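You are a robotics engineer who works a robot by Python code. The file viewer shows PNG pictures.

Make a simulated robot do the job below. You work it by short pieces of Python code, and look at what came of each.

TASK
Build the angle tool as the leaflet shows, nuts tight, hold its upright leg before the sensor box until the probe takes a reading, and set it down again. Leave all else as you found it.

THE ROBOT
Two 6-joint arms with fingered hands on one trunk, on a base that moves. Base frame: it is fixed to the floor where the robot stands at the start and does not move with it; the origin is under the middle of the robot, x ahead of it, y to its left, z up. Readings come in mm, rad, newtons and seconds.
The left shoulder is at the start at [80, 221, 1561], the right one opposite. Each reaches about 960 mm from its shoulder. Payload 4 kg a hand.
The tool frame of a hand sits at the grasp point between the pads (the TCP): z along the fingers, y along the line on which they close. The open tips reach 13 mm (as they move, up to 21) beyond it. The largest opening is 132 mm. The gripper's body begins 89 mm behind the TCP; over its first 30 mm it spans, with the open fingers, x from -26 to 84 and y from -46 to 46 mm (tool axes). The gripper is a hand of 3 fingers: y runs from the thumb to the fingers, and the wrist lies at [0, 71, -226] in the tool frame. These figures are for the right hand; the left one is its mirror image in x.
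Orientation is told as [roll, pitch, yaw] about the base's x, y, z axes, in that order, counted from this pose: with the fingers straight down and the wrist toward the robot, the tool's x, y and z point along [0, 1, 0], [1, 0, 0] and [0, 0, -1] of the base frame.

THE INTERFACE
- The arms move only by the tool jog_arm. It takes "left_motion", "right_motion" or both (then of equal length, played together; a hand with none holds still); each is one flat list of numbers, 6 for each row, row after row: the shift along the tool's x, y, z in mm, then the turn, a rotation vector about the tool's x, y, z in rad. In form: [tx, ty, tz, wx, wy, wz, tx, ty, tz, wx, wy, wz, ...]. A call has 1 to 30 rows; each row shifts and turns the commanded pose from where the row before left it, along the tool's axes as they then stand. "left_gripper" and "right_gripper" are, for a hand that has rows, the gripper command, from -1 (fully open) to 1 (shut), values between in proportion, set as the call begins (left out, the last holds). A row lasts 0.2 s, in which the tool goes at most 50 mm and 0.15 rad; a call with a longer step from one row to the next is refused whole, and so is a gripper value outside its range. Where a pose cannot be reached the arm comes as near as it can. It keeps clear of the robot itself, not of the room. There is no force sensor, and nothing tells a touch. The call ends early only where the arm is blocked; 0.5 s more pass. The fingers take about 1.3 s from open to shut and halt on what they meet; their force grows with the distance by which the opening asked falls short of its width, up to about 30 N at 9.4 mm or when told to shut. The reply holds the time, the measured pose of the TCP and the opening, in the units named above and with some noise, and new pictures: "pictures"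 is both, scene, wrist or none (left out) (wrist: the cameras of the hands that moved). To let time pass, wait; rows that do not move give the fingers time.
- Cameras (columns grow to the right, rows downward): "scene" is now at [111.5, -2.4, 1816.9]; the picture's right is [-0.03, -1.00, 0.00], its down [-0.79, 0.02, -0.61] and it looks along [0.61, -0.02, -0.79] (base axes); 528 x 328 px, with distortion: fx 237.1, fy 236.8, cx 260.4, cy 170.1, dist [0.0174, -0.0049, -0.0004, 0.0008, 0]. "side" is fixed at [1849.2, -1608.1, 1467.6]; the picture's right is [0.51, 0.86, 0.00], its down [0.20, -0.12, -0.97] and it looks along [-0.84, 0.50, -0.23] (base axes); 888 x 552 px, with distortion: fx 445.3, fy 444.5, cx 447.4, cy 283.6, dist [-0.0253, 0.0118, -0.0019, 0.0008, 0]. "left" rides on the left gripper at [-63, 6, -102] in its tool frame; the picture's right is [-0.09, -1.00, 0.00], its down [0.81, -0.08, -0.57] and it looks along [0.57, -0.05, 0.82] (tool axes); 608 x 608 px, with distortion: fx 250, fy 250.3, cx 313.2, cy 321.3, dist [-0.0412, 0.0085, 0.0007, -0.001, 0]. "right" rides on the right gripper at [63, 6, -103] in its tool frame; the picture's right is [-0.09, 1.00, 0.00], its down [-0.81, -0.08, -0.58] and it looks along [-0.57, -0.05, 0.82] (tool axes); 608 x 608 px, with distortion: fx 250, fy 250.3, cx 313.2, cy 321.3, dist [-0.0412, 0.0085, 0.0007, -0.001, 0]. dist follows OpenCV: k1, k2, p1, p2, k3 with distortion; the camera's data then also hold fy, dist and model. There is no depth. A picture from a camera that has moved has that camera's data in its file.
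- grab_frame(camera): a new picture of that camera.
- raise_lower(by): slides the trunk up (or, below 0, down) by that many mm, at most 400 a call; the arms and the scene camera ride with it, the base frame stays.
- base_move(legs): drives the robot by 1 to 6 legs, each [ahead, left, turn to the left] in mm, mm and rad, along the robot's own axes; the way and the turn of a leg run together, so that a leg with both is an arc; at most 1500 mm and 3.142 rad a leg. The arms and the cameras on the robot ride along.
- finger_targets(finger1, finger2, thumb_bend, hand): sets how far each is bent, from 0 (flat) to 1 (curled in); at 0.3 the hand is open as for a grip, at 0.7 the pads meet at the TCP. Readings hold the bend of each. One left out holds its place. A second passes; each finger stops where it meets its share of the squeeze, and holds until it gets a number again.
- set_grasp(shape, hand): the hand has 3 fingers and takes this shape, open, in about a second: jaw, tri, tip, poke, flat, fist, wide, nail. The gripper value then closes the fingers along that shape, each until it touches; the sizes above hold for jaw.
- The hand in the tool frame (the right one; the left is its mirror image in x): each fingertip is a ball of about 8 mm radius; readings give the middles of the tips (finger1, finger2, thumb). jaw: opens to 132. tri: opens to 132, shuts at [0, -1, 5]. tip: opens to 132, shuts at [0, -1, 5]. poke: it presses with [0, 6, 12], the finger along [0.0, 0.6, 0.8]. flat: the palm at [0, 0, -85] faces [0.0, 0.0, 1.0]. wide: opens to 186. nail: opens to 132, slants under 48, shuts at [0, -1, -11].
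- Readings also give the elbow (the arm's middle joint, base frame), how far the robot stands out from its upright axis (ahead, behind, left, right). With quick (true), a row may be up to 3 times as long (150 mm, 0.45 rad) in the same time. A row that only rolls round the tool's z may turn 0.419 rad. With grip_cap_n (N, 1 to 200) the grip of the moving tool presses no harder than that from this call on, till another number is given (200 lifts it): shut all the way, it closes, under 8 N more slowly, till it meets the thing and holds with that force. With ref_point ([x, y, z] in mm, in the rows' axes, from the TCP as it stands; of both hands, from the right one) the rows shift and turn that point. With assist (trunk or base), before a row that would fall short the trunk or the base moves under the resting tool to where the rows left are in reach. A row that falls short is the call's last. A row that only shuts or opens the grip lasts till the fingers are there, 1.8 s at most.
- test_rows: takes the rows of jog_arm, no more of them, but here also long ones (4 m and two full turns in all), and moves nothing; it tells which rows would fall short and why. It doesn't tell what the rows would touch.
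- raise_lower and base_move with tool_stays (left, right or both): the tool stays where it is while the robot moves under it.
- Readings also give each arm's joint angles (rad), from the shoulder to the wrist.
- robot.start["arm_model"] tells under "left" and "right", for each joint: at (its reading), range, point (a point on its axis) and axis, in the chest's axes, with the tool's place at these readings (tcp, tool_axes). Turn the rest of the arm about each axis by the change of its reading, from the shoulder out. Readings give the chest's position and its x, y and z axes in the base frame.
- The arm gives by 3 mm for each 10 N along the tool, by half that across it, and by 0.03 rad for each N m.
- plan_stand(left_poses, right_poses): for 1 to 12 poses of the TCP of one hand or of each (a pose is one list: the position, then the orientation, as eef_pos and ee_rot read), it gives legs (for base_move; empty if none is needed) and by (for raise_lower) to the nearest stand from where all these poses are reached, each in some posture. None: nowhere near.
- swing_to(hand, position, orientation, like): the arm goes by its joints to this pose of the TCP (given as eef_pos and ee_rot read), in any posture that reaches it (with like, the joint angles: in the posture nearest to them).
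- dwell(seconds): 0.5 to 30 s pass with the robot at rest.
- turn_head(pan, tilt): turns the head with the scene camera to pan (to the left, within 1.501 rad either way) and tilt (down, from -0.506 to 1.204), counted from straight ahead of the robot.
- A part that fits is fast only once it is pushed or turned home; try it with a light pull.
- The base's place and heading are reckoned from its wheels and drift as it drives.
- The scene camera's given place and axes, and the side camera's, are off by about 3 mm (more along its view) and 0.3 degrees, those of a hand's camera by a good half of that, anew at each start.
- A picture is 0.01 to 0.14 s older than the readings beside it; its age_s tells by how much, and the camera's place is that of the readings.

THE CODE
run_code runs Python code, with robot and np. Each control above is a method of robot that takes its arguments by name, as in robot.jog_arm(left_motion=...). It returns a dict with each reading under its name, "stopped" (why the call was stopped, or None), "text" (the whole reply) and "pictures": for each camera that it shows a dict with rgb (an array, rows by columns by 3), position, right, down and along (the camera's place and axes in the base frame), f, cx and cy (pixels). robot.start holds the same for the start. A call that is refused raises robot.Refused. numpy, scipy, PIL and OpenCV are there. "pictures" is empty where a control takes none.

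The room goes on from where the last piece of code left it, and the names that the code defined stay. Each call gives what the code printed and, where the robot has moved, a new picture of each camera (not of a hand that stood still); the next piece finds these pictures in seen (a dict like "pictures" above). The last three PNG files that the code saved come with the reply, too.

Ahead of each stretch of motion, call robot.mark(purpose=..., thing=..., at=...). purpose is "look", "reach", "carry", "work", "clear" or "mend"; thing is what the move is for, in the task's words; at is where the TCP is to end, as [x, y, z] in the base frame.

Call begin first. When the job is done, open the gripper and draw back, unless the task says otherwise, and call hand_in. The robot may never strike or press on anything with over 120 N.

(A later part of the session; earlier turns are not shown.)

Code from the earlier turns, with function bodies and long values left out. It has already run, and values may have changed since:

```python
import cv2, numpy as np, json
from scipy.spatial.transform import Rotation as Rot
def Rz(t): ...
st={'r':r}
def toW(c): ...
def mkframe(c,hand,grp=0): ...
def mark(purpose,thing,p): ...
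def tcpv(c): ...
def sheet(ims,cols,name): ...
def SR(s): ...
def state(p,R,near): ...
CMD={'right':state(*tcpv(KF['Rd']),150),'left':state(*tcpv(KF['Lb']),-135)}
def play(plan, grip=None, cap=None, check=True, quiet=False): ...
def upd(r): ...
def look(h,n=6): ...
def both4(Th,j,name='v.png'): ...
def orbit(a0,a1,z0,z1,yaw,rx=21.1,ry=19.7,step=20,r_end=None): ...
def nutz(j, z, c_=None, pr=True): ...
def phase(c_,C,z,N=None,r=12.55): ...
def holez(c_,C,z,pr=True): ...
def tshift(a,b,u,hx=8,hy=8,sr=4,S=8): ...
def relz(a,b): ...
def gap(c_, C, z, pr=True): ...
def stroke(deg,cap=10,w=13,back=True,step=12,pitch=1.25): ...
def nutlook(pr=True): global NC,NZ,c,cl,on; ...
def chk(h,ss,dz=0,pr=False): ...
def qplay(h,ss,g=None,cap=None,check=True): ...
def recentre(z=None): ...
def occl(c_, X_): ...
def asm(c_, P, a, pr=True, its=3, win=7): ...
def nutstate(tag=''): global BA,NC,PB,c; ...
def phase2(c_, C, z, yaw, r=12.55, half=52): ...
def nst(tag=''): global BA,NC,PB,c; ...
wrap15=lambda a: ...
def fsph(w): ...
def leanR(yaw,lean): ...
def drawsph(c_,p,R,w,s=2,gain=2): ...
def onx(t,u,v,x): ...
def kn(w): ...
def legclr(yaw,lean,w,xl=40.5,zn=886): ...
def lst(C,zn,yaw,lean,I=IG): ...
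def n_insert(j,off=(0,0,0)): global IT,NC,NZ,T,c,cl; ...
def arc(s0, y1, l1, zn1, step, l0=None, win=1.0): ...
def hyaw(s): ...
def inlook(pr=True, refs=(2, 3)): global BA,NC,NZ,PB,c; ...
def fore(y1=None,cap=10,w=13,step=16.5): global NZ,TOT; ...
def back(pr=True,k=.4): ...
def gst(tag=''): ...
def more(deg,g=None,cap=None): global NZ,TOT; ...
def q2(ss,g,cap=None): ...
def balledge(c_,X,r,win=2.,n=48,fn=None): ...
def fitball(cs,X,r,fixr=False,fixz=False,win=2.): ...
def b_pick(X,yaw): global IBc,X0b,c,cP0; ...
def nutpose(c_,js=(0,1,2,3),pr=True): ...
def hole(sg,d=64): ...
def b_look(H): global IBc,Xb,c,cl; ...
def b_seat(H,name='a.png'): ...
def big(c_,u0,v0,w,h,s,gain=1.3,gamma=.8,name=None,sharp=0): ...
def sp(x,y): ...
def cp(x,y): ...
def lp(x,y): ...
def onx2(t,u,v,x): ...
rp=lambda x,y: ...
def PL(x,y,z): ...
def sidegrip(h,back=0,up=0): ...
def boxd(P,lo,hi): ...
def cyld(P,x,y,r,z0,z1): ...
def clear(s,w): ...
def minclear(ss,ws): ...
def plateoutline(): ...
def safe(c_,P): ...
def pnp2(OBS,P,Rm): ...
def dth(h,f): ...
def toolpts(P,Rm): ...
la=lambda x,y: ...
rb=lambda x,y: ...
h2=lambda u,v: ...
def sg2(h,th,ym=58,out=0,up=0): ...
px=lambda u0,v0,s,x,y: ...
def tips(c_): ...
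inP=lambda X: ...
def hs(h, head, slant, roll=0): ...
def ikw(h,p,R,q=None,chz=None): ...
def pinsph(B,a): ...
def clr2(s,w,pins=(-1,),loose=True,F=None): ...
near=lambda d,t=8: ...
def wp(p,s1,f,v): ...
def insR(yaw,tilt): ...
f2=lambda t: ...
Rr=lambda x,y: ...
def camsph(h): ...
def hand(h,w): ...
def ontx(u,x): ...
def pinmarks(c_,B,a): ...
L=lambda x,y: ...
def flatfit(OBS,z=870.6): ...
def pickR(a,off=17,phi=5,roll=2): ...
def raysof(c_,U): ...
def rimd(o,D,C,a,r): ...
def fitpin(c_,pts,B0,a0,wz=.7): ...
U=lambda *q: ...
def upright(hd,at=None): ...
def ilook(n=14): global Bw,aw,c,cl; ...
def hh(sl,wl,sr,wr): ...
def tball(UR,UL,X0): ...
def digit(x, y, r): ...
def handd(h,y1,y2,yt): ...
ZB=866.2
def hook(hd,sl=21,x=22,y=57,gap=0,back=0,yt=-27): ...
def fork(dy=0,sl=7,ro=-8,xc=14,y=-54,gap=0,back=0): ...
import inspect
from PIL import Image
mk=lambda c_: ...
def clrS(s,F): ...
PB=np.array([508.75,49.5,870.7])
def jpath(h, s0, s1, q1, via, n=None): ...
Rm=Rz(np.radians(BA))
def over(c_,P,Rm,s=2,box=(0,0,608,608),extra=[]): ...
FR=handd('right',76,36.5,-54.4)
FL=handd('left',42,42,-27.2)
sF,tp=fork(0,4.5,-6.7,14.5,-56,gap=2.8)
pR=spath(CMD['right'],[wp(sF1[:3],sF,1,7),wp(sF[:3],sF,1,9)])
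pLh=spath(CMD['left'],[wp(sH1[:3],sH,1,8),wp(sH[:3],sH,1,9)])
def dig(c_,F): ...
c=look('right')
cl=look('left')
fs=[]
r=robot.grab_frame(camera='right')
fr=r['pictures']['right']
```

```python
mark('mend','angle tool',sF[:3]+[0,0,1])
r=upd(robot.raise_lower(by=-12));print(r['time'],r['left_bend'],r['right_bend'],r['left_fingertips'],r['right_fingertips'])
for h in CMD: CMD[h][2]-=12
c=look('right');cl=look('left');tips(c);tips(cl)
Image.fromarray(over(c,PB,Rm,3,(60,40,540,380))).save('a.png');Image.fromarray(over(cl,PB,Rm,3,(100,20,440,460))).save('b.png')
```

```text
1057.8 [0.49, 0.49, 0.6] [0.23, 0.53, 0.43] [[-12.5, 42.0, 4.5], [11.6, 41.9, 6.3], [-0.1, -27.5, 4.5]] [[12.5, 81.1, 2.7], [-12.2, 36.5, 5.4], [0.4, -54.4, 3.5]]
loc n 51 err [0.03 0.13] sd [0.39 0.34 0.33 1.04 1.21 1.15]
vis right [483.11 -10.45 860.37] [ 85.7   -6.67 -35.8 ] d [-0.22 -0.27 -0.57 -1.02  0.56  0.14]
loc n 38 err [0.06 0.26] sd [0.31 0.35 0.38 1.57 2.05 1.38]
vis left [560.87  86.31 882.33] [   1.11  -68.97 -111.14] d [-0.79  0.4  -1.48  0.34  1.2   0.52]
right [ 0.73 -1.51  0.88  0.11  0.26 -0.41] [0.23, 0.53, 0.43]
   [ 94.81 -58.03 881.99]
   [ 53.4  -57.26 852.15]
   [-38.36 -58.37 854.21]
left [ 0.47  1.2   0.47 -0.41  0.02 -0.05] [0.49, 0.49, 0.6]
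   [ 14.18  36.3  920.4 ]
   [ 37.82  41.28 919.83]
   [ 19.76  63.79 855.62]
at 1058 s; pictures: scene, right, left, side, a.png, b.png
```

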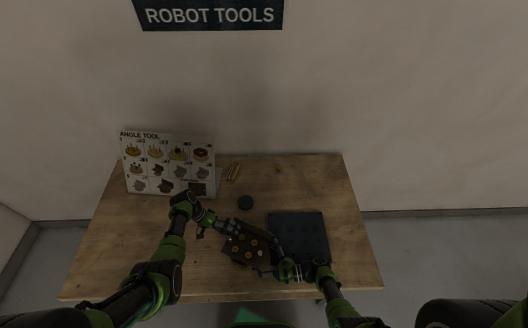

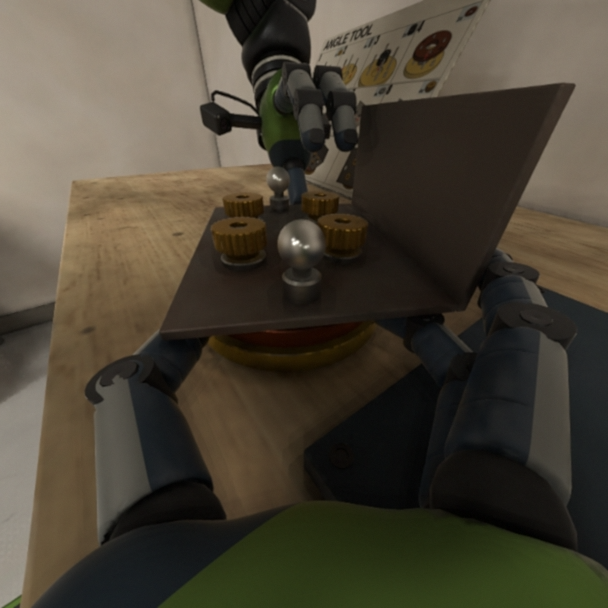

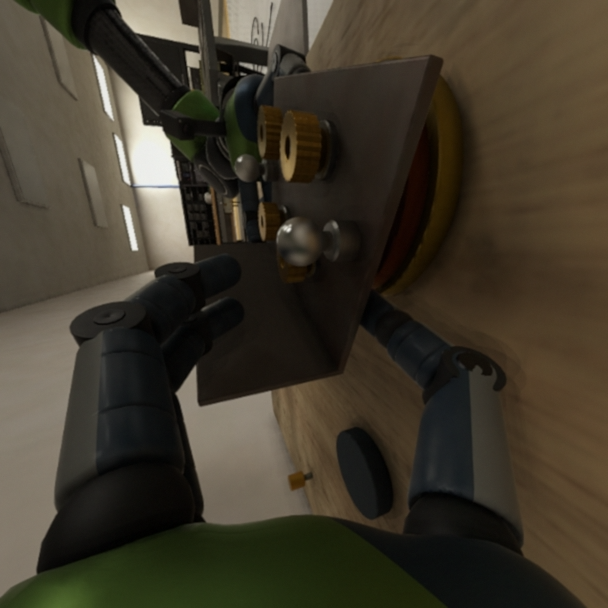

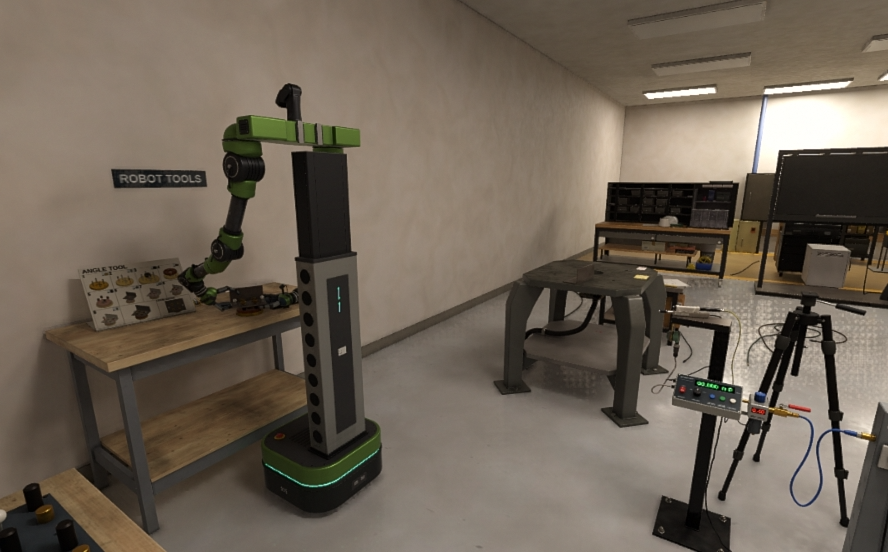

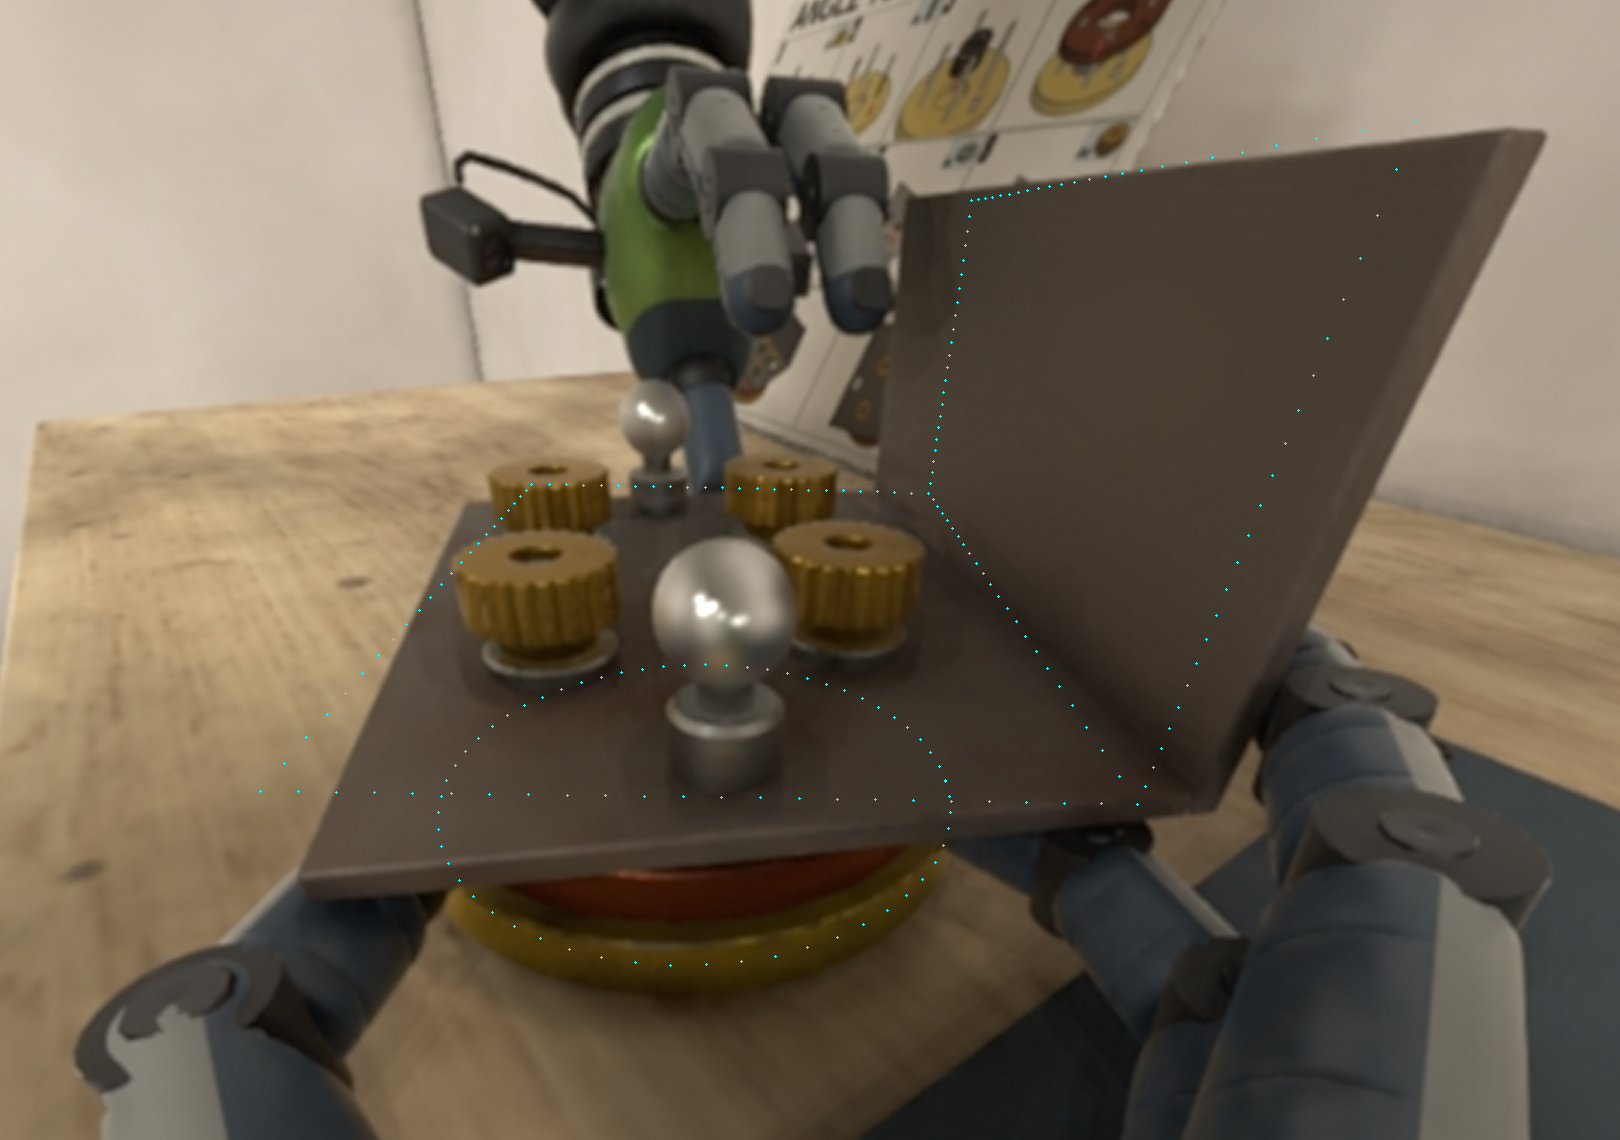

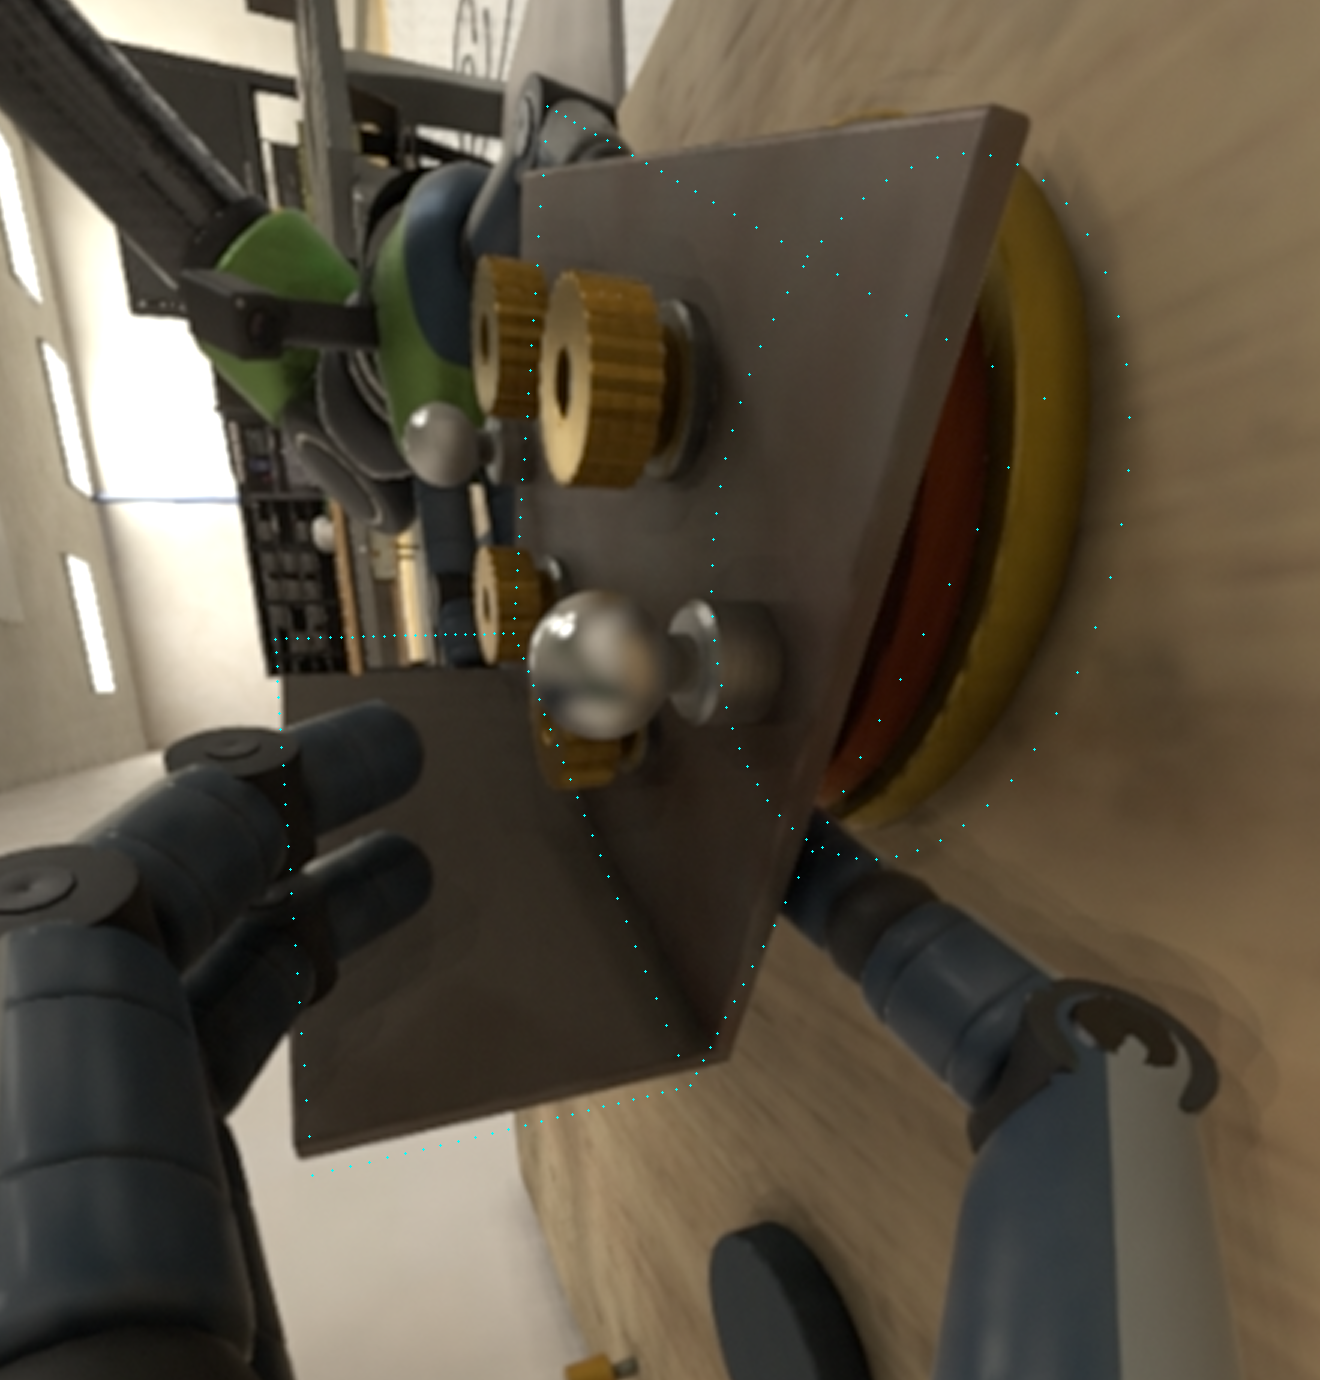

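```python
for k in ['RB','TR1','TRa','TRb']:
    print(k,np.degrees(Rot.from_matrix(globals()[k]).as_euler('ZYX')))
for k in ['TP1','TPa','TPb','PB0','BA0','ba_','NC0','NC1','NC2','NC3','DIM','sR','sLg','sR0','sL0','XA','BALL']:
    print(k,globals()[k])
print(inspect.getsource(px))
print(globals().keys().__len__())
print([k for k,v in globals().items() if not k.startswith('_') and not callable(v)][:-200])
```

```text
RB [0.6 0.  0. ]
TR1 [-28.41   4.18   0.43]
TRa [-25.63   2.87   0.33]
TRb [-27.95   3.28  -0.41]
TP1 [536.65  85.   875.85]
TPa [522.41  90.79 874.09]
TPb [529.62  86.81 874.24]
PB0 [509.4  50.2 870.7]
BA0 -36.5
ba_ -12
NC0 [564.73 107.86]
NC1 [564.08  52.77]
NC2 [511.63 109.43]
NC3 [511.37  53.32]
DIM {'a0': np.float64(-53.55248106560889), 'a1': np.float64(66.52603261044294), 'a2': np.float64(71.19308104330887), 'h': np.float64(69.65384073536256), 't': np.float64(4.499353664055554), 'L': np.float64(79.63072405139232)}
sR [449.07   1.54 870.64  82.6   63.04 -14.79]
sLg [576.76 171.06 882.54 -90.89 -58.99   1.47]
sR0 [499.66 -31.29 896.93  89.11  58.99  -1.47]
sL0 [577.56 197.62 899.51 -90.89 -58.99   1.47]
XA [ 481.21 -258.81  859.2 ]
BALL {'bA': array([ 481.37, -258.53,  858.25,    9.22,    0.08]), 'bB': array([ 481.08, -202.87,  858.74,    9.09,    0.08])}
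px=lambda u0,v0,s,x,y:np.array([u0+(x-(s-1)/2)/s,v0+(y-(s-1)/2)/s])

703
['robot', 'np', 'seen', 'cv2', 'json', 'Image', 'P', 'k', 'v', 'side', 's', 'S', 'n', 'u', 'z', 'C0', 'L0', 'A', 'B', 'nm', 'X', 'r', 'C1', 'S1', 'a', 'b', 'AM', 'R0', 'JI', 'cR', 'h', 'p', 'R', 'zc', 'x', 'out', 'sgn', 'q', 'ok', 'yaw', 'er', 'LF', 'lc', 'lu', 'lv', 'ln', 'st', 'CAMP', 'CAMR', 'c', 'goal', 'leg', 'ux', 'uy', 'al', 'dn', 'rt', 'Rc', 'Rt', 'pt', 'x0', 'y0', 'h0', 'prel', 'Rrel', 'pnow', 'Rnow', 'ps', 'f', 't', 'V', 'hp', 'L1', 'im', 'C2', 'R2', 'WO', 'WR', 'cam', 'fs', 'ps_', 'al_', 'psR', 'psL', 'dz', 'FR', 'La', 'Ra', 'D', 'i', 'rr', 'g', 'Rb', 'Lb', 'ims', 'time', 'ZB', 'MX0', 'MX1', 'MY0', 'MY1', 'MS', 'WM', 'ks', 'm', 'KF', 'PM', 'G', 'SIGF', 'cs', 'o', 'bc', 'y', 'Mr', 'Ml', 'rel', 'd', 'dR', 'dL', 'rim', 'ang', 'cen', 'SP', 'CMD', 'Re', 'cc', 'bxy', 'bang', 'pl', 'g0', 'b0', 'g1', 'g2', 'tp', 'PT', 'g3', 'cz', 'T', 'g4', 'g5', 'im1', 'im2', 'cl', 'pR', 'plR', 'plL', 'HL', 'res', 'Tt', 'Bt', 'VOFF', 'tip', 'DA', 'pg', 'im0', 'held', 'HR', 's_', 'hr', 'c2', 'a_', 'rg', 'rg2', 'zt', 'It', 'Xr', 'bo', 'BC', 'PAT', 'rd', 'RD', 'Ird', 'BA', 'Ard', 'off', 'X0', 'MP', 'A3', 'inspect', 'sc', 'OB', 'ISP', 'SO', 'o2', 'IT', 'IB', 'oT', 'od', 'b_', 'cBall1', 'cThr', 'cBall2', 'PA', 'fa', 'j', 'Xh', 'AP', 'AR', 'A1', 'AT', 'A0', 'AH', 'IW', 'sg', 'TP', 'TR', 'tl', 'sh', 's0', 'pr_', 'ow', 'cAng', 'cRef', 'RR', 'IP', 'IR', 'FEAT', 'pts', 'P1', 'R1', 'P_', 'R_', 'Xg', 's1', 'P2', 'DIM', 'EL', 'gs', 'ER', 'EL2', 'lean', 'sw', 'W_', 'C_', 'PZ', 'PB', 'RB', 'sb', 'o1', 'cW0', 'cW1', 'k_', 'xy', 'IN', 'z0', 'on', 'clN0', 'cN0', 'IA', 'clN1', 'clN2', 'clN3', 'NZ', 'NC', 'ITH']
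at 1058 s; pictures: none, as the robot has not moved
```

```python
CN=dict(fr=(-53.6,-79.6,0),lr=(66.5,-79.6,0),tr=(66.5,-79.6,70),tl=(66.5,79.6,70),fl=(-53.6,79.6,0),ll=(66.5,79.6,0))
def fix(f,h,p):
    f=dict(f);f['f32']=f['rgb'].astype(np.float32);f=mkframe(toW(f),h);f['position']=f['position']+(np.array(p)-tcpv(f)[0]);return f
fR=fix(fr,'right',[482.7,-9.44,869.08]);fL=fix(fs[-1],'left',[559.69,86.24,892.5])
def ob(c_,box,s,d): return [(c_,CN[k],px(*box,s,*v)) for k,v in d.items()]
print('t=1052');Pa,Ra_=pnp2(ob(fR,(0,0),1,dict(fr=(137,322),lr=(437,317),tr=(520,95),tl=(364,123),fl=(222,217)))+ob(fL,(0,0),1,dict(fl=(483,77),fr=(281,56),ll=(353,368),tl=(224,401),tr=(199,236))),PB,Rm)
print('t=1057');Pb,Rb_=pnp2(ob(fR,(60,40),3,dict(fr=(318,878),lr=(1197,797),tr=(1467,181),tl=(903,252),fl=(479,532),ll=(877,526)))+ob(fL,(100,20),3,dict(fl=(1090,163),fr=(542,183),tl=(381,1172),ll=(775,1058),tr=(304,693))),PB,Rm)
O=ob(c,(60,40),3,dict(fr=(301,880),lr=(1203,785),tr=(1511,130),tl=(906,198),fl=(466,503),ll=(876,492)))+ob(cl,(100,20),3,dict(fl=(995,106),fr=(523,176),tl=(299,1152),ll=(715,1052),tr=(285,668)))
print('now');Pc,Rc_=pnp2(O,PB,Rm);Pn,An=flatfit(O)
for P_,R_ in ((Pa,Ra_),(Pb,Rb_),(Pc,Rc_)):
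    a=np.radians(np.arange(0,360,5));B_=P_+np.c_[64.65*np.cos(a),64.65*np.sin(a),np.full(72,-50.4)]@R_.T;print('shift',inP(P_),'base lowest',B_[:,2].min().round(1),'at',np.degrees(a[B_[:,2].argmin()]),'highest',B_[:,2].max().round(1))
    for nm,X in (('Lthumb',PL(19.5,64.9,860.9)),('Rthumb',PL(-39.3,-58,863.1)),('Rf2',PL(52.4,-56.5,860.8))): print('   ',nm,R_.T@(X-P_))
```

```text
t=1052
plate [499.26  49.29 873.89] ypr [-30.98   0.92  -2.44] res [-2.2  0.9 -0.5 -3.4  0.2  0.2 -0.6 -1.5 -2.  -2.8 -0.2  0.5  3.4  0.4  0.7 -0.9  0.7  1.2 -0.8 -0. ]
t=1057
plate [503.93  44.61 873.7 ] ypr [-26.05   1.08  -2.57] res [-0.3 -1.   0.4  1.3  0.  -0.   0.4 -1.4 -1.  -0.3 -1.  -0.6  1.2  0.2  0.2  2.6  0.1 -1.1 -0.2 -0.5 -0.1  1.4]
now
plate [502.54  43.19 870.41] ypr [-25.85   0.03  -0.08] res [-0.4 -1.3  0.2  1.6  0.3  0.1 -0.1 -0.  -0.5 -0.2 -0.5 -0.2  0.6  0.2  0.4  0.5 -0.7 -1.4  0.4  0.3 -1.1  4.4]
flat [502.65  43.34 -25.86] [-0.3 -1.8  0.   1.1  0.2 -0.4 -0.  -0.6 -0.5 -0.6 -0.5 -0.6  0.2  0.1  0.4  0.5 -1.5 -1.  -0.   0.7 -1.3  4.4]
shift [ -7.56  -5.74 873.89] base lowest 820.6 at 70.0 highest 826.5
    Lthumb [33.22 68.52 -9.55]
    Rthumb [-35.93 -48.82 -13.45]
    Rf2 [ 55.59 -55.15 -14.56]
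shift [ -1.04  -6.79 873.7 ] base lowest 820.2 at 65.0 highest 826.5
    Lthumb [32.73 67.6  -9.17]
    Rthumb [-46.25 -43.36 -13.43]
    Rf2 [ 44.38 -57.52 -14.67]
shift [ -1.33  -8.75 870.41] base lowest 819.9 at 70.0 highest 820.1
    Lthumb [33.37 68.9  -9.4 ]
    Rthumb [-45.98 -41.85  -7.4 ]
    Rf2 [ 44.57 -56.38  -9.67]
at 1058 s; pictures: none, as the robot has not moved
```

```python
gr=[cv2.cvtColor(f['rgb'],cv2.COLOR_RGB2GRAY) for f in fs]
pts={'cornerFL':px(100,20,3,1105,172),'cornerFR':px(100,20,3,545,183),'legtopL':px(100,20,3,383,1172),'legbotL':px(100,20,3,780,1060),'nut':px(100,20,3,622,405),'nut2':px(100,20,3,518,615),'ballR':px(100,20,3,450,440),'ballL':px(100,20,3,650,655),'thumbtip':px(100,20,3,845,905),'knuckle':px(100,20,3,1150,1040),'finger':px(100,20,3,420,740),'disc':px(100,20,3,765,1230),'lamp':px(100,20,3,110,685),'rthumb':px(100,20,3,545,90),'rcam':px(100,20,3,270,355),'base':px(100,20,3,890,828)}
p0=np.array(list(pts.values()),np.float32)
res=[cv2.calcOpticalFlowPyrLK(gr[0],g,p0,None,winSize=(13,13),maxLevel=1)[0]-p0 for g in gr[1:]]
for i,k in enumerate(pts): print(k,res[0][i],res[1][i])
print([f.get('age_s') for f in fs],fs[0].keys())
```

```text
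cornerFL [-0.07 -0.13] [ 0.3  -0.62]
cornerFR [-0.42  0.08] [-0.26  0.08]
legtopL [0.17 0.01] [0.09 0.23]
legbotL [-0.25 -0.21] [0.06 0.22]
nut [-0.05 -0.31] [-0.02  0.2 ]
nut2 [-0.16  0.05] [-0.12 -0.06]
ballR [-0.35  0.09] [-0.22  0.01]
ballL [ 0.1  -0.18] [ 0.2  -0.18]
thumbtip [ 0.48 -1.04] [-0.56  0.46]
knuckle [ 0.01 -0.12] [-0.05  0.19]
finger [-0.01  0.39] [ 0.15 -0.23]
disc [ 0.42 -0.28] [-0.66 -0.09]
lamp [-0.36  0.23] [-0.43 -0.17]
rthumb [-0.17  0.38] [-0.54 -0.18]
rcam [-0.01 -0.06] [-0.83  0.09]
base [-0.21 -0.04] [0.08 0.  ]
[0.047, 0.042, 0.029] dict_keys(['position', 'right', 'down', 'along', 'f', 'cx', 'cy', 'fy', 'dist', 'model', 'age_s', 'rgb'])
at 1058 s; pictures: none, as the robot has not moved
```

```python
PB,BA=Pn.copy(),An;PB[2]=870.7
def bestik(h,p,R,chz=None,n=6):
    sg=1 if h=='right' else -1
    seeds=[st['r'][h+'_joint angles'],[.03,-.03,0,.86,1.39,-1.56,-.78],[.4,.2,0,.9,.9,-1.9,-.9],[-.4,.2,0,.9,-1.3,-1.6,.8],[0,.3,0,.7,1.3,-1.7,-.9],[0,.3,0,.7,-1.3,-1.7,.9],[0,0,0,.9,1.7,1.6,2.3],[0,0,0,.9,-1.7,1.6,-2.3]]
    o=[ikw(h,p,R,q=np.array(q,float),chz=chz) for q in seeds];return min(o,key=lambda t:(t[1]>1,t[0][5]>0,t[1]))
for chz in (1523,1560):
  for ba in (-26,-13,0):
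    for sl in (15,23,32):
      row=[]
      for h,sg in (('left',1),('right',-1)):
        R=hs(h,ba-90*sg,sl,-8.7);p=np.r_[PB[:2]+Rz(np.radians(ba))[:2,:2]@[8,sg*60],852]
        row+=bestik(h,p,R,chz)
      print(chz,ba,sl,*row)
```

```text
1523 -26 15 [ 0.07  0.72  0.    0.03  0.3  -1.84 -1.29] 65.8 [ 0.05  0.    0.    0.97  1.14 -1.66 -0.61] 0.0
1523 -26 23 [ 0.05  0.71  0.    0.1   0.28 -1.85 -1.19] 48.4 [ 0.01 -0.05  0.    1.13  1.07 -1.65 -0.41] 0.0
1523 -26 32 [ 0.02  0.5   0.    0.58  0.27 -2.01 -1.01] 26.2 [-0.04 -0.07  0.    1.26  0.98 -1.65 -0.21] 0.0
1523 -13 15 [ 0.16  0.64  0.    0.1   0.45 -1.86 -1.2 ] 45.1 [ 0.05  0.23  0.    0.67  0.98 -1.78 -0.76] 0.0
1523 -13 23 [ 0.13  0.64  0.    0.15  0.43 -1.86 -1.09] 29.0 [ 0.02  0.14  0.    0.9   0.93 -1.8  -0.56] 0.0
1523 -13 32 [ 0.1   0.7   0.    0.07  0.38 -1.77 -0.99] 3.5 [-0.03  0.09  0.    1.07  0.86 -1.81 -0.36] 0.0
1523 0 15 [ 0.23  0.36  0.    0.58  0.65 -2.01 -0.97] 21.1 [ 0.02  0.39  0.    0.48  0.81 -1.89 -0.89] 18.1
1523 0 23 [ 0.21  0.47  0.    0.38  0.59 -1.89 -0.94] 0.0 [-0.01  0.41  0.    0.5   0.77 -1.83 -0.78] 0.0
1523 0 32 [ 0.16  0.31  0.    0.78  0.56 -2.   -0.72] 0.0 [-0.05  0.29  0.    0.81  0.72 -1.89 -0.55] 0.0
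1560 -26 15 [ 0.08  0.62  0.    0.19  0.32 -1.86 -1.25] 89.2 [ 0.05  0.13  0.    0.65  1.14 -1.58 -0.78] 0.0
1560 -26 23 [ 0.05  0.67  0.    0.13  0.27 -1.83 -1.19] 75.9 [ 0.01  0.04  0.    0.9   1.06 -1.58 -0.54] 0.0
1560 -26 32 [ 0.02  0.68  0.    0.14  0.23 -1.82 -1.08] 61.4 [-0.04 -0.01  0.    1.07  0.97 -1.57 -0.32] 0.0
1560 -13 15 [ 0.16  0.58  0.    0.17  0.44 -1.86 -1.19] 72.9 [ 0.05  0.31  0.    0.43  0.95 -1.7  -0.89] 15.2
1560 -13 23 [ 0.13  0.61  0.    0.15  0.4  -1.83 -1.1 ] 60.5 [ 0.02  0.27  0.    0.57  0.91 -1.68 -0.72] 0.0
1560 -13 32 [ 0.1   0.6   0.    0.2   0.38 -1.78 -0.97] 32.1 [-0.03  0.17  0.    0.84  0.84 -1.71 -0.48] 0.0
1560 0 15 [ 0.23  0.37  0.    0.49  0.6  -1.99 -1.04] 54.9 [ 0.02  0.36  0.    0.49  0.78 -1.87 -0.91] 48.3
1560 0 23 [ 0.21  0.42  0.    0.43  0.56 -1.89 -0.95] 30.2 [-0.01  0.35  0.    0.56  0.75 -1.82 -0.78] 22.1
1560 0 32 [ 0.16  0.54  0.    0.21  0.51 -1.71 -0.89] 0.3 [-0.05  0.46  0.    0.37  0.69 -1.69 -0.72] 0.0
at 1058 s; pictures: none, as the robot has not moved
```

```python
def fork2(h,sl=24,ro=-8.7,xc=8,y1=76,y2=32,yt=-46,rr=67.5,gap=0,back=0,P=None,A=None,pen=0):
    # slanted fork; tips about rr from the axis, links under the plate's end
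    P=PB if P is None else P;A=BA if A is None else A;sg=1 if h=='left' else -1;R=hs(h,-90*sg,sl,ro);F=handd(h,y1,y2,yt);Q=F[:,:3]@R.T+[xc,0,0]
    xs=(abs(Q[21,0])+abs(Q[42,0]))/2;Q[:,1]+=sg*np.sqrt(rr**2-xs**2)-(Q[21,1]+Q[42,1])/2;oy=Q[21,1]-(R@F[21,:3])[1];tops=[]
    for a in (21,42):
        t=np.linspace(0,13,80);D_=np.array([np.interp(t,np.arange(14),v) for v in np.c_[Q,F[:,3]][a:a+14].T]).T
        e=np.hypot(np.maximum(np.abs(D_[:,1])-79.6,0),np.maximum(np.maximum(-53.6-D_[:,0],D_[:,0]-71.2),0));ok=e<D_[:,3];tops.append((D_[ok,2]+np.sqrt(D_[ok,3]**2-e[ok]**2)).max())
    oz=ZB-gap-np.mean(tops);Rw=Rz(np.radians(A));p=np.r_[P[:2],0]+Rw@(np.array([xc,oy,oz])-back*R[:,2])
    return state(p,Rw@R,0),dict(tops=np.round(np.array(tops)-np.mean(tops),1),tips=(Q[[0,21,42]]+[0,0,oz]).round(1).tolist()),F
for sl in (15,20,24,28):
  for ro in (-8.7,-10.5):
    s,inf,F=fork2('right',sl,ro,gap=1);print(sl,ro,inf,near(clrS(s,F),9))
for chz in (1490,1523):
 for x in (455,480):
  for A in (-15,-8,0):
    row=[]
    for h in ('left','right'):
        s,inf,F=fork2(h,22,P=np.array([x,55.]),A=A);row+=bestik(h,s[:3],SR(s),chz)
    print(chz,x,A,*row)
```

```text
15 -8.7 {'tops': array([ 1.6, -1.6]), 'tips': [[82.9, -46.9, 876.8], [43.0, -54.8, 847.4], [-35.9, -54.8, 847.5]]} {'plate': 0.0, 'leg': -0.3, 'base': -1.9}
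15 -10.5 {'tops': array([ 3.3, -3.3]), 'tips': [[82.1, -46.3, 879.0], [43.2, -54.5, 848.5], [-35.7, -55.1, 846.2]]} {'plate': -1.6, 'leg': -1.3, 'base': -1.9}
20 -8.7 {'tops': array([ 1.7, -1.7]), 'tips': [[82.9, -44.4, 873.2], [43.0, -54.8, 844.7], [-35.9, -54.8, 844.7]]} {'plate': -0.4, 'leg': -1.1, 'base': -2.0}
20 -10.5 {'tops': array([ 3.5, -3.5]), 'tips': [[82.1, -43.6, 875.4], [43.2, -54.4, 845.7], [-35.7, -55.2, 843.4]]} {'plate': -2.0, 'leg': -1.9, 'base': -1.8}
24 -8.7 {'tops': array([ 1.8, -1.8]), 'tips': [[82.9, -42.4, 870.0], [43.0, -54.8, 842.3], [-35.9, -54.8, 842.3]]} {'plate': -0.4, 'leg': -1.8, 'base': -2.0, 'board': 8.2}
24 -10.5 {'tops': array([ 3.7, -3.7]), 'tips': [[82.1, -41.4, 872.1], [43.2, -54.3, 843.2], [-35.7, -55.3, 841.0]]} {'plate': -2.0, 'leg': -2.7, 'base': -1.7}
28 -8.7 {'tops': array([ 1.9, -1.9]), 'tips': [[82.9, -40.5, 866.4], [43.0, -54.8, 839.6], [-35.9, -54.8, 839.7]]} {'plate': -0.4, 'leg': -3.2, 'base': -2.7, 'board': 7.1}
28 -10.5 {'tops': array([ 3.9, -3.9]), 'tips': [[82.1, -39.4, 868.5], [43.2, -54.2, 840.6], [-35.7, -55.3, 838.4]]} {'plate': -2.0, 'leg': -4.2, 'base': -3.8, 'board': 8.6}
1490 455 -15 [ 0.16  0.39  0.    0.65  0.44 -2.01 -1.02] 43.7 [-0.01 -0.08  0.    1.27  1.01 -1.83 -0.41] 0.0
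1490 455 -8 [ 0.21  0.27  0.    0.83  0.53 -2.01 -0.91] 52.6 [-0.02  0.01  0.    1.17  0.95 -1.92 -0.47] 0.0
1490 455 0 [ 0.26  0.16  0.    0.99  0.63 -2.01 -0.8 ] 51.2 [-0.04  0.12  0.    1.04  0.87 -1.99 -0.57] 0.0
1490 480 -15 [ 0.15  0.57  0.    0.33  0.41 -2.01 -1.08] 2.8 [-0.01 -0.01  0.    1.2   1.01 -1.83 -0.41] 0.0
1490 480 -8 [ 0.2   0.38  0.    0.67  0.53 -2.01 -0.94] 34.7 [-0.02  0.08  0.    1.09  0.95 -1.91 -0.49] 0.0
1490 480 0 [ 0.25  0.24  0.    0.87  0.63 -2.01 -0.81] 39.9 [-0.04  0.2   0.    0.93  0.86 -1.98 -0.59] 0.0
1523 455 -15 [ 0.16  0.67  0.    0.03  0.37 -1.81 -1.18] 9.9 [-0.01 -0.03  0.    1.1   0.99 -1.77 -0.51] 0.0
1523 455 -8 [ 0.21  0.4   0.    0.51  0.48 -2.   -1.02] 0.0 [-0.02  0.07  0.    0.99  0.92 -1.85 -0.58] 0.0
1523 455 0 [ 0.26  0.24  0.    0.76  0.58 -2.01 -0.9 ] 11.8 [-0.04  0.2   0.    0.82  0.83 -1.9  -0.68] 0.0
1523 480 -15 [ 0.15  0.46  0.    0.48  0.41 -2.01 -1.07] 21.7 [-0.01  0.04  0.    1.02  0.99 -1.77 -0.52] 0.0
1523 480 -8 [ 0.2   0.72  0.    0.03  0.44 -1.72 -1.16] 7.6 [-0.02  0.15  0.    0.88  0.91 -1.83 -0.6 ] 0.0
1523 480 0 [ 0.24  0.35  0.    0.58  0.58 -1.99 -0.93] 0.0 [-0.04  0.3   0.    0.67  0.81 -1.87 -0.72] 0.0
at 1058 s; pictures: none, as the robot has not moved
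```

```python
av_=dict(fs[-1]);av_['f32']=np.mean([f['rgb'].astype(np.float32) for f in fs],0)
sheet([big(av_,345,270,80,90,10,gain=2.2,gamma=.75),big(cl,345,270,80,90,10,gain=2.2,gamma=.75)],2,'a.png')
fr_=dict(fr);fr_['f32']=fr['rgb'].astype(np.float32)
sheet([big(fr_,130,290,100,80,8,gain=2.2,gamma=.75),big(fr_,370,280,100,80,8,gain=2.2,gamma=.75),big(c,130,290,100,80,8,gain=2.2,gamma=.75),big(c,370,280,100,80,8,gain=2.2,gamma=.75)],2,'b.png')
```

```text
at 1058 s; pictures: a.png, b.png
```

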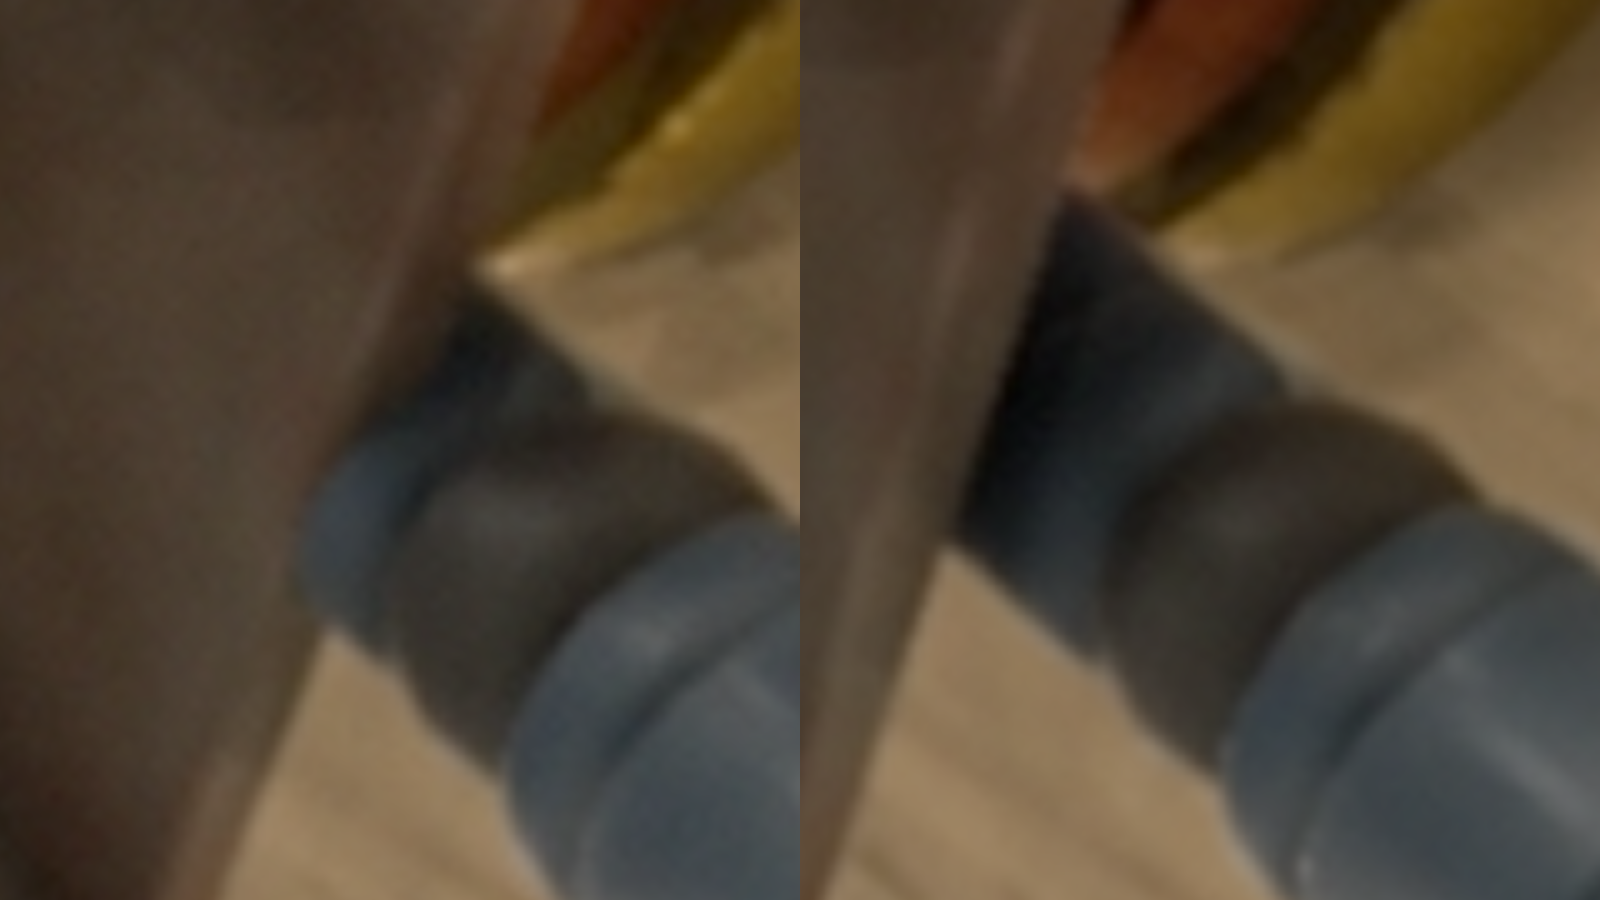

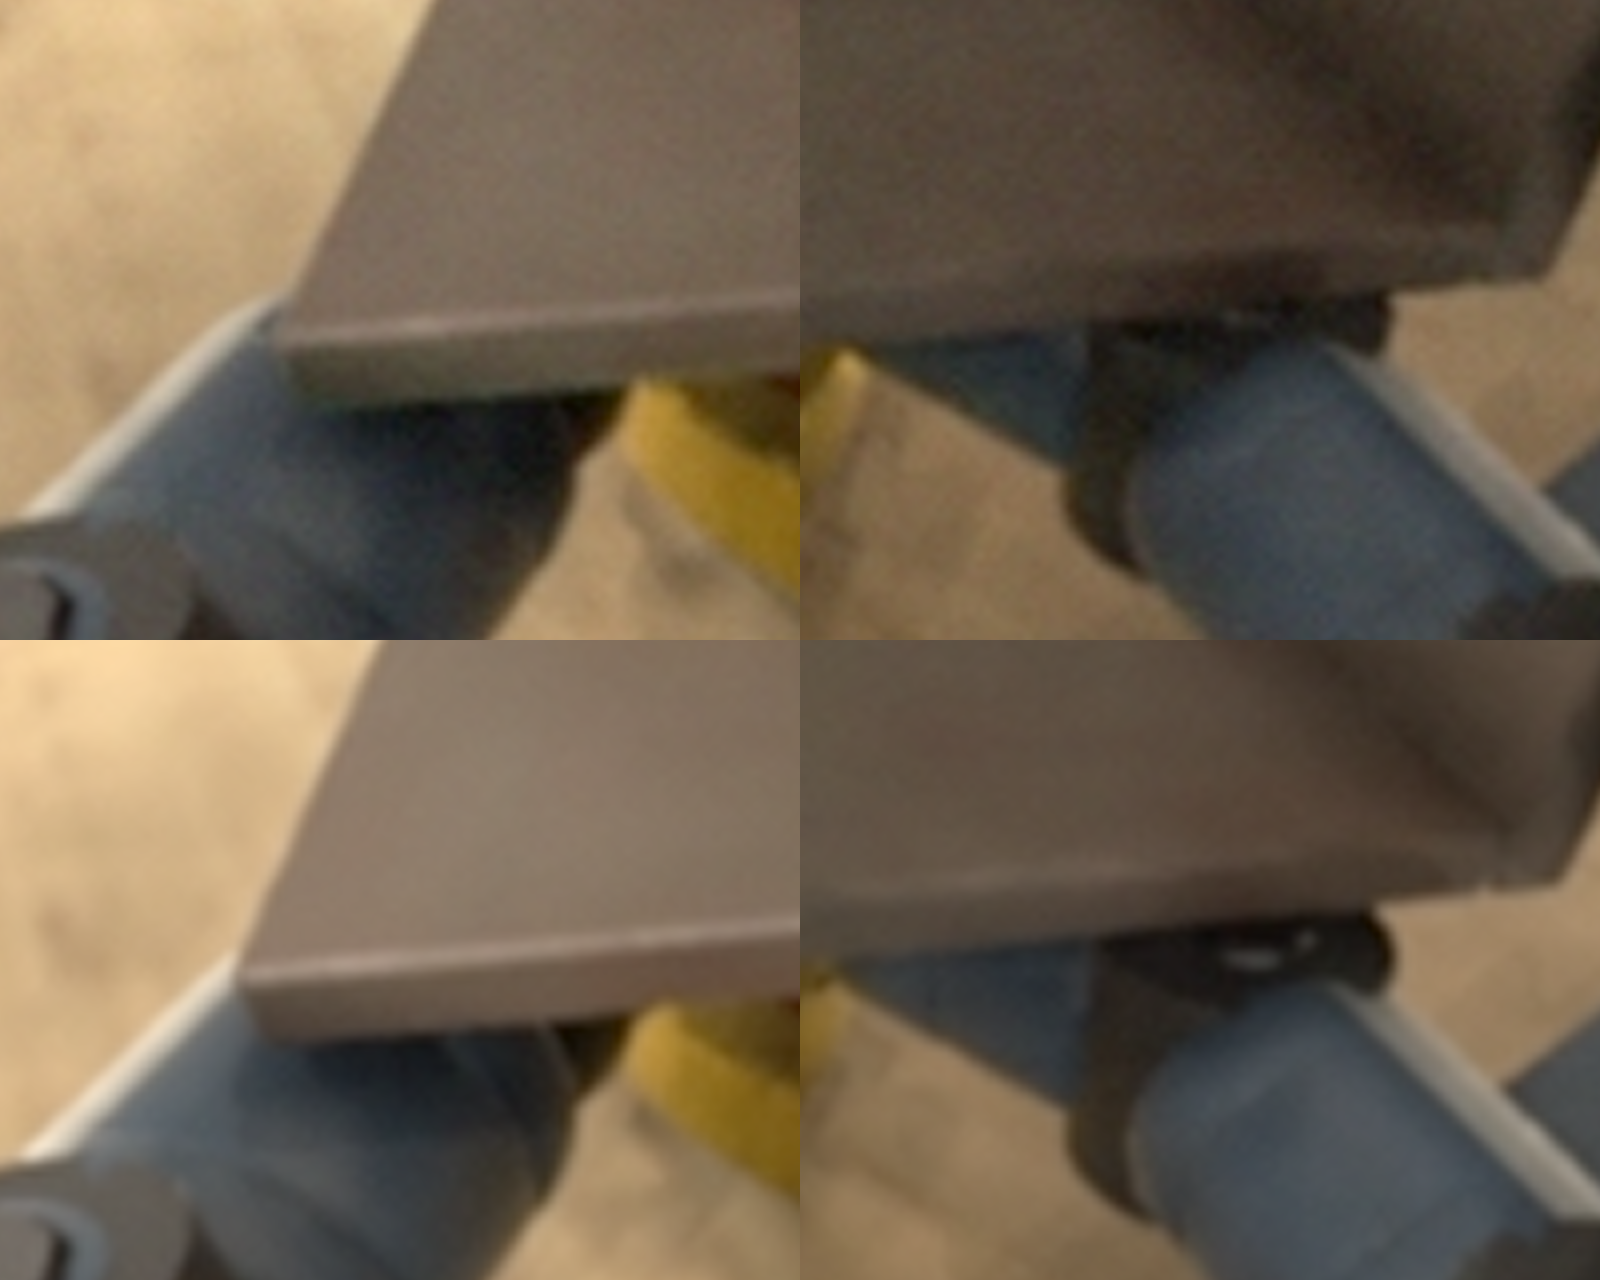

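```python
def marg(h,s,chz,dy=0):
    q0=[.2,.3,0,.7,.6,-1.9,-.9] if h=='left' else [0,.2,0,.8,.85,-1.85,-.65]
    q,e_=ikw(h,s[:3]-[0,dy,0],SR(s),q=np.array(q0),chz=chz);return q,e_
res=[]
for dy in (0,45,90):
 for chz in (1510,1530,1550,1570):
  for x in (440,460,480,500):
   for A in (-15,-10,-5,0,5):
    qs_=[marg(h,fork2(h,24,P=np.array([x,45.]),A=A,back=b)[0],chz,dy) for h in ('left','right') for b in (0,35)]
    if max(e_ for q,e_ in qs_)<.5: res.append((dy,chz,x,A,min(2.007+q[5] for q,e_ in qs_),min(q[3] for q,e_ in qs_)))
for r_ in res: print(np.array(r_))
```

```text
[   0.   1530.    480.     -5.      0.01    0.33]
[   0.   1530.    500.      0.      0.03    0.35]
[   0.   1550.    440.     -5.     -0.      0.51]
[   0.   1550.    460.      0.      0.02    0.51]
[   0.   1570.    440.      0.      0.09    0.36]
[  45.   1530.    500.      0.      0.04    0.46]
[  45.   1550.    440.    -10.      0.04    0.21]
[  45.   1550.    440.     -5.      0.02    0.57]
[  45.   1550.    440.      0.      0.01    0.72]
[  45.   1550.    440.      5.      0.02    0.57]
[  45.   1550.    460.     -5.      0.05    0.27]
[  45.   1550.    460.      0.      0.04    0.58]
[  45.   1550.    460.      5.      0.04    0.25]
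[  45.   1550.    480.      0.      0.09    0.32]
[  45.   1570.    440.      0.      0.1     0.47]
[  90.   1530.    480.      5.      0.01    0.34]
[  90.   1530.    500.      0.      0.03    0.36]
[  90.   1550.    440.      5.     -0.      0.51]
[  90.   1550.    460.     -5.     -0.      0.32]
[  90.   1550.    460.      0.      0.02    0.52]
[  90.   1570.    440.      0.      0.09    0.37]
at 1058 s; pictures: none, as the robot has not moved
```

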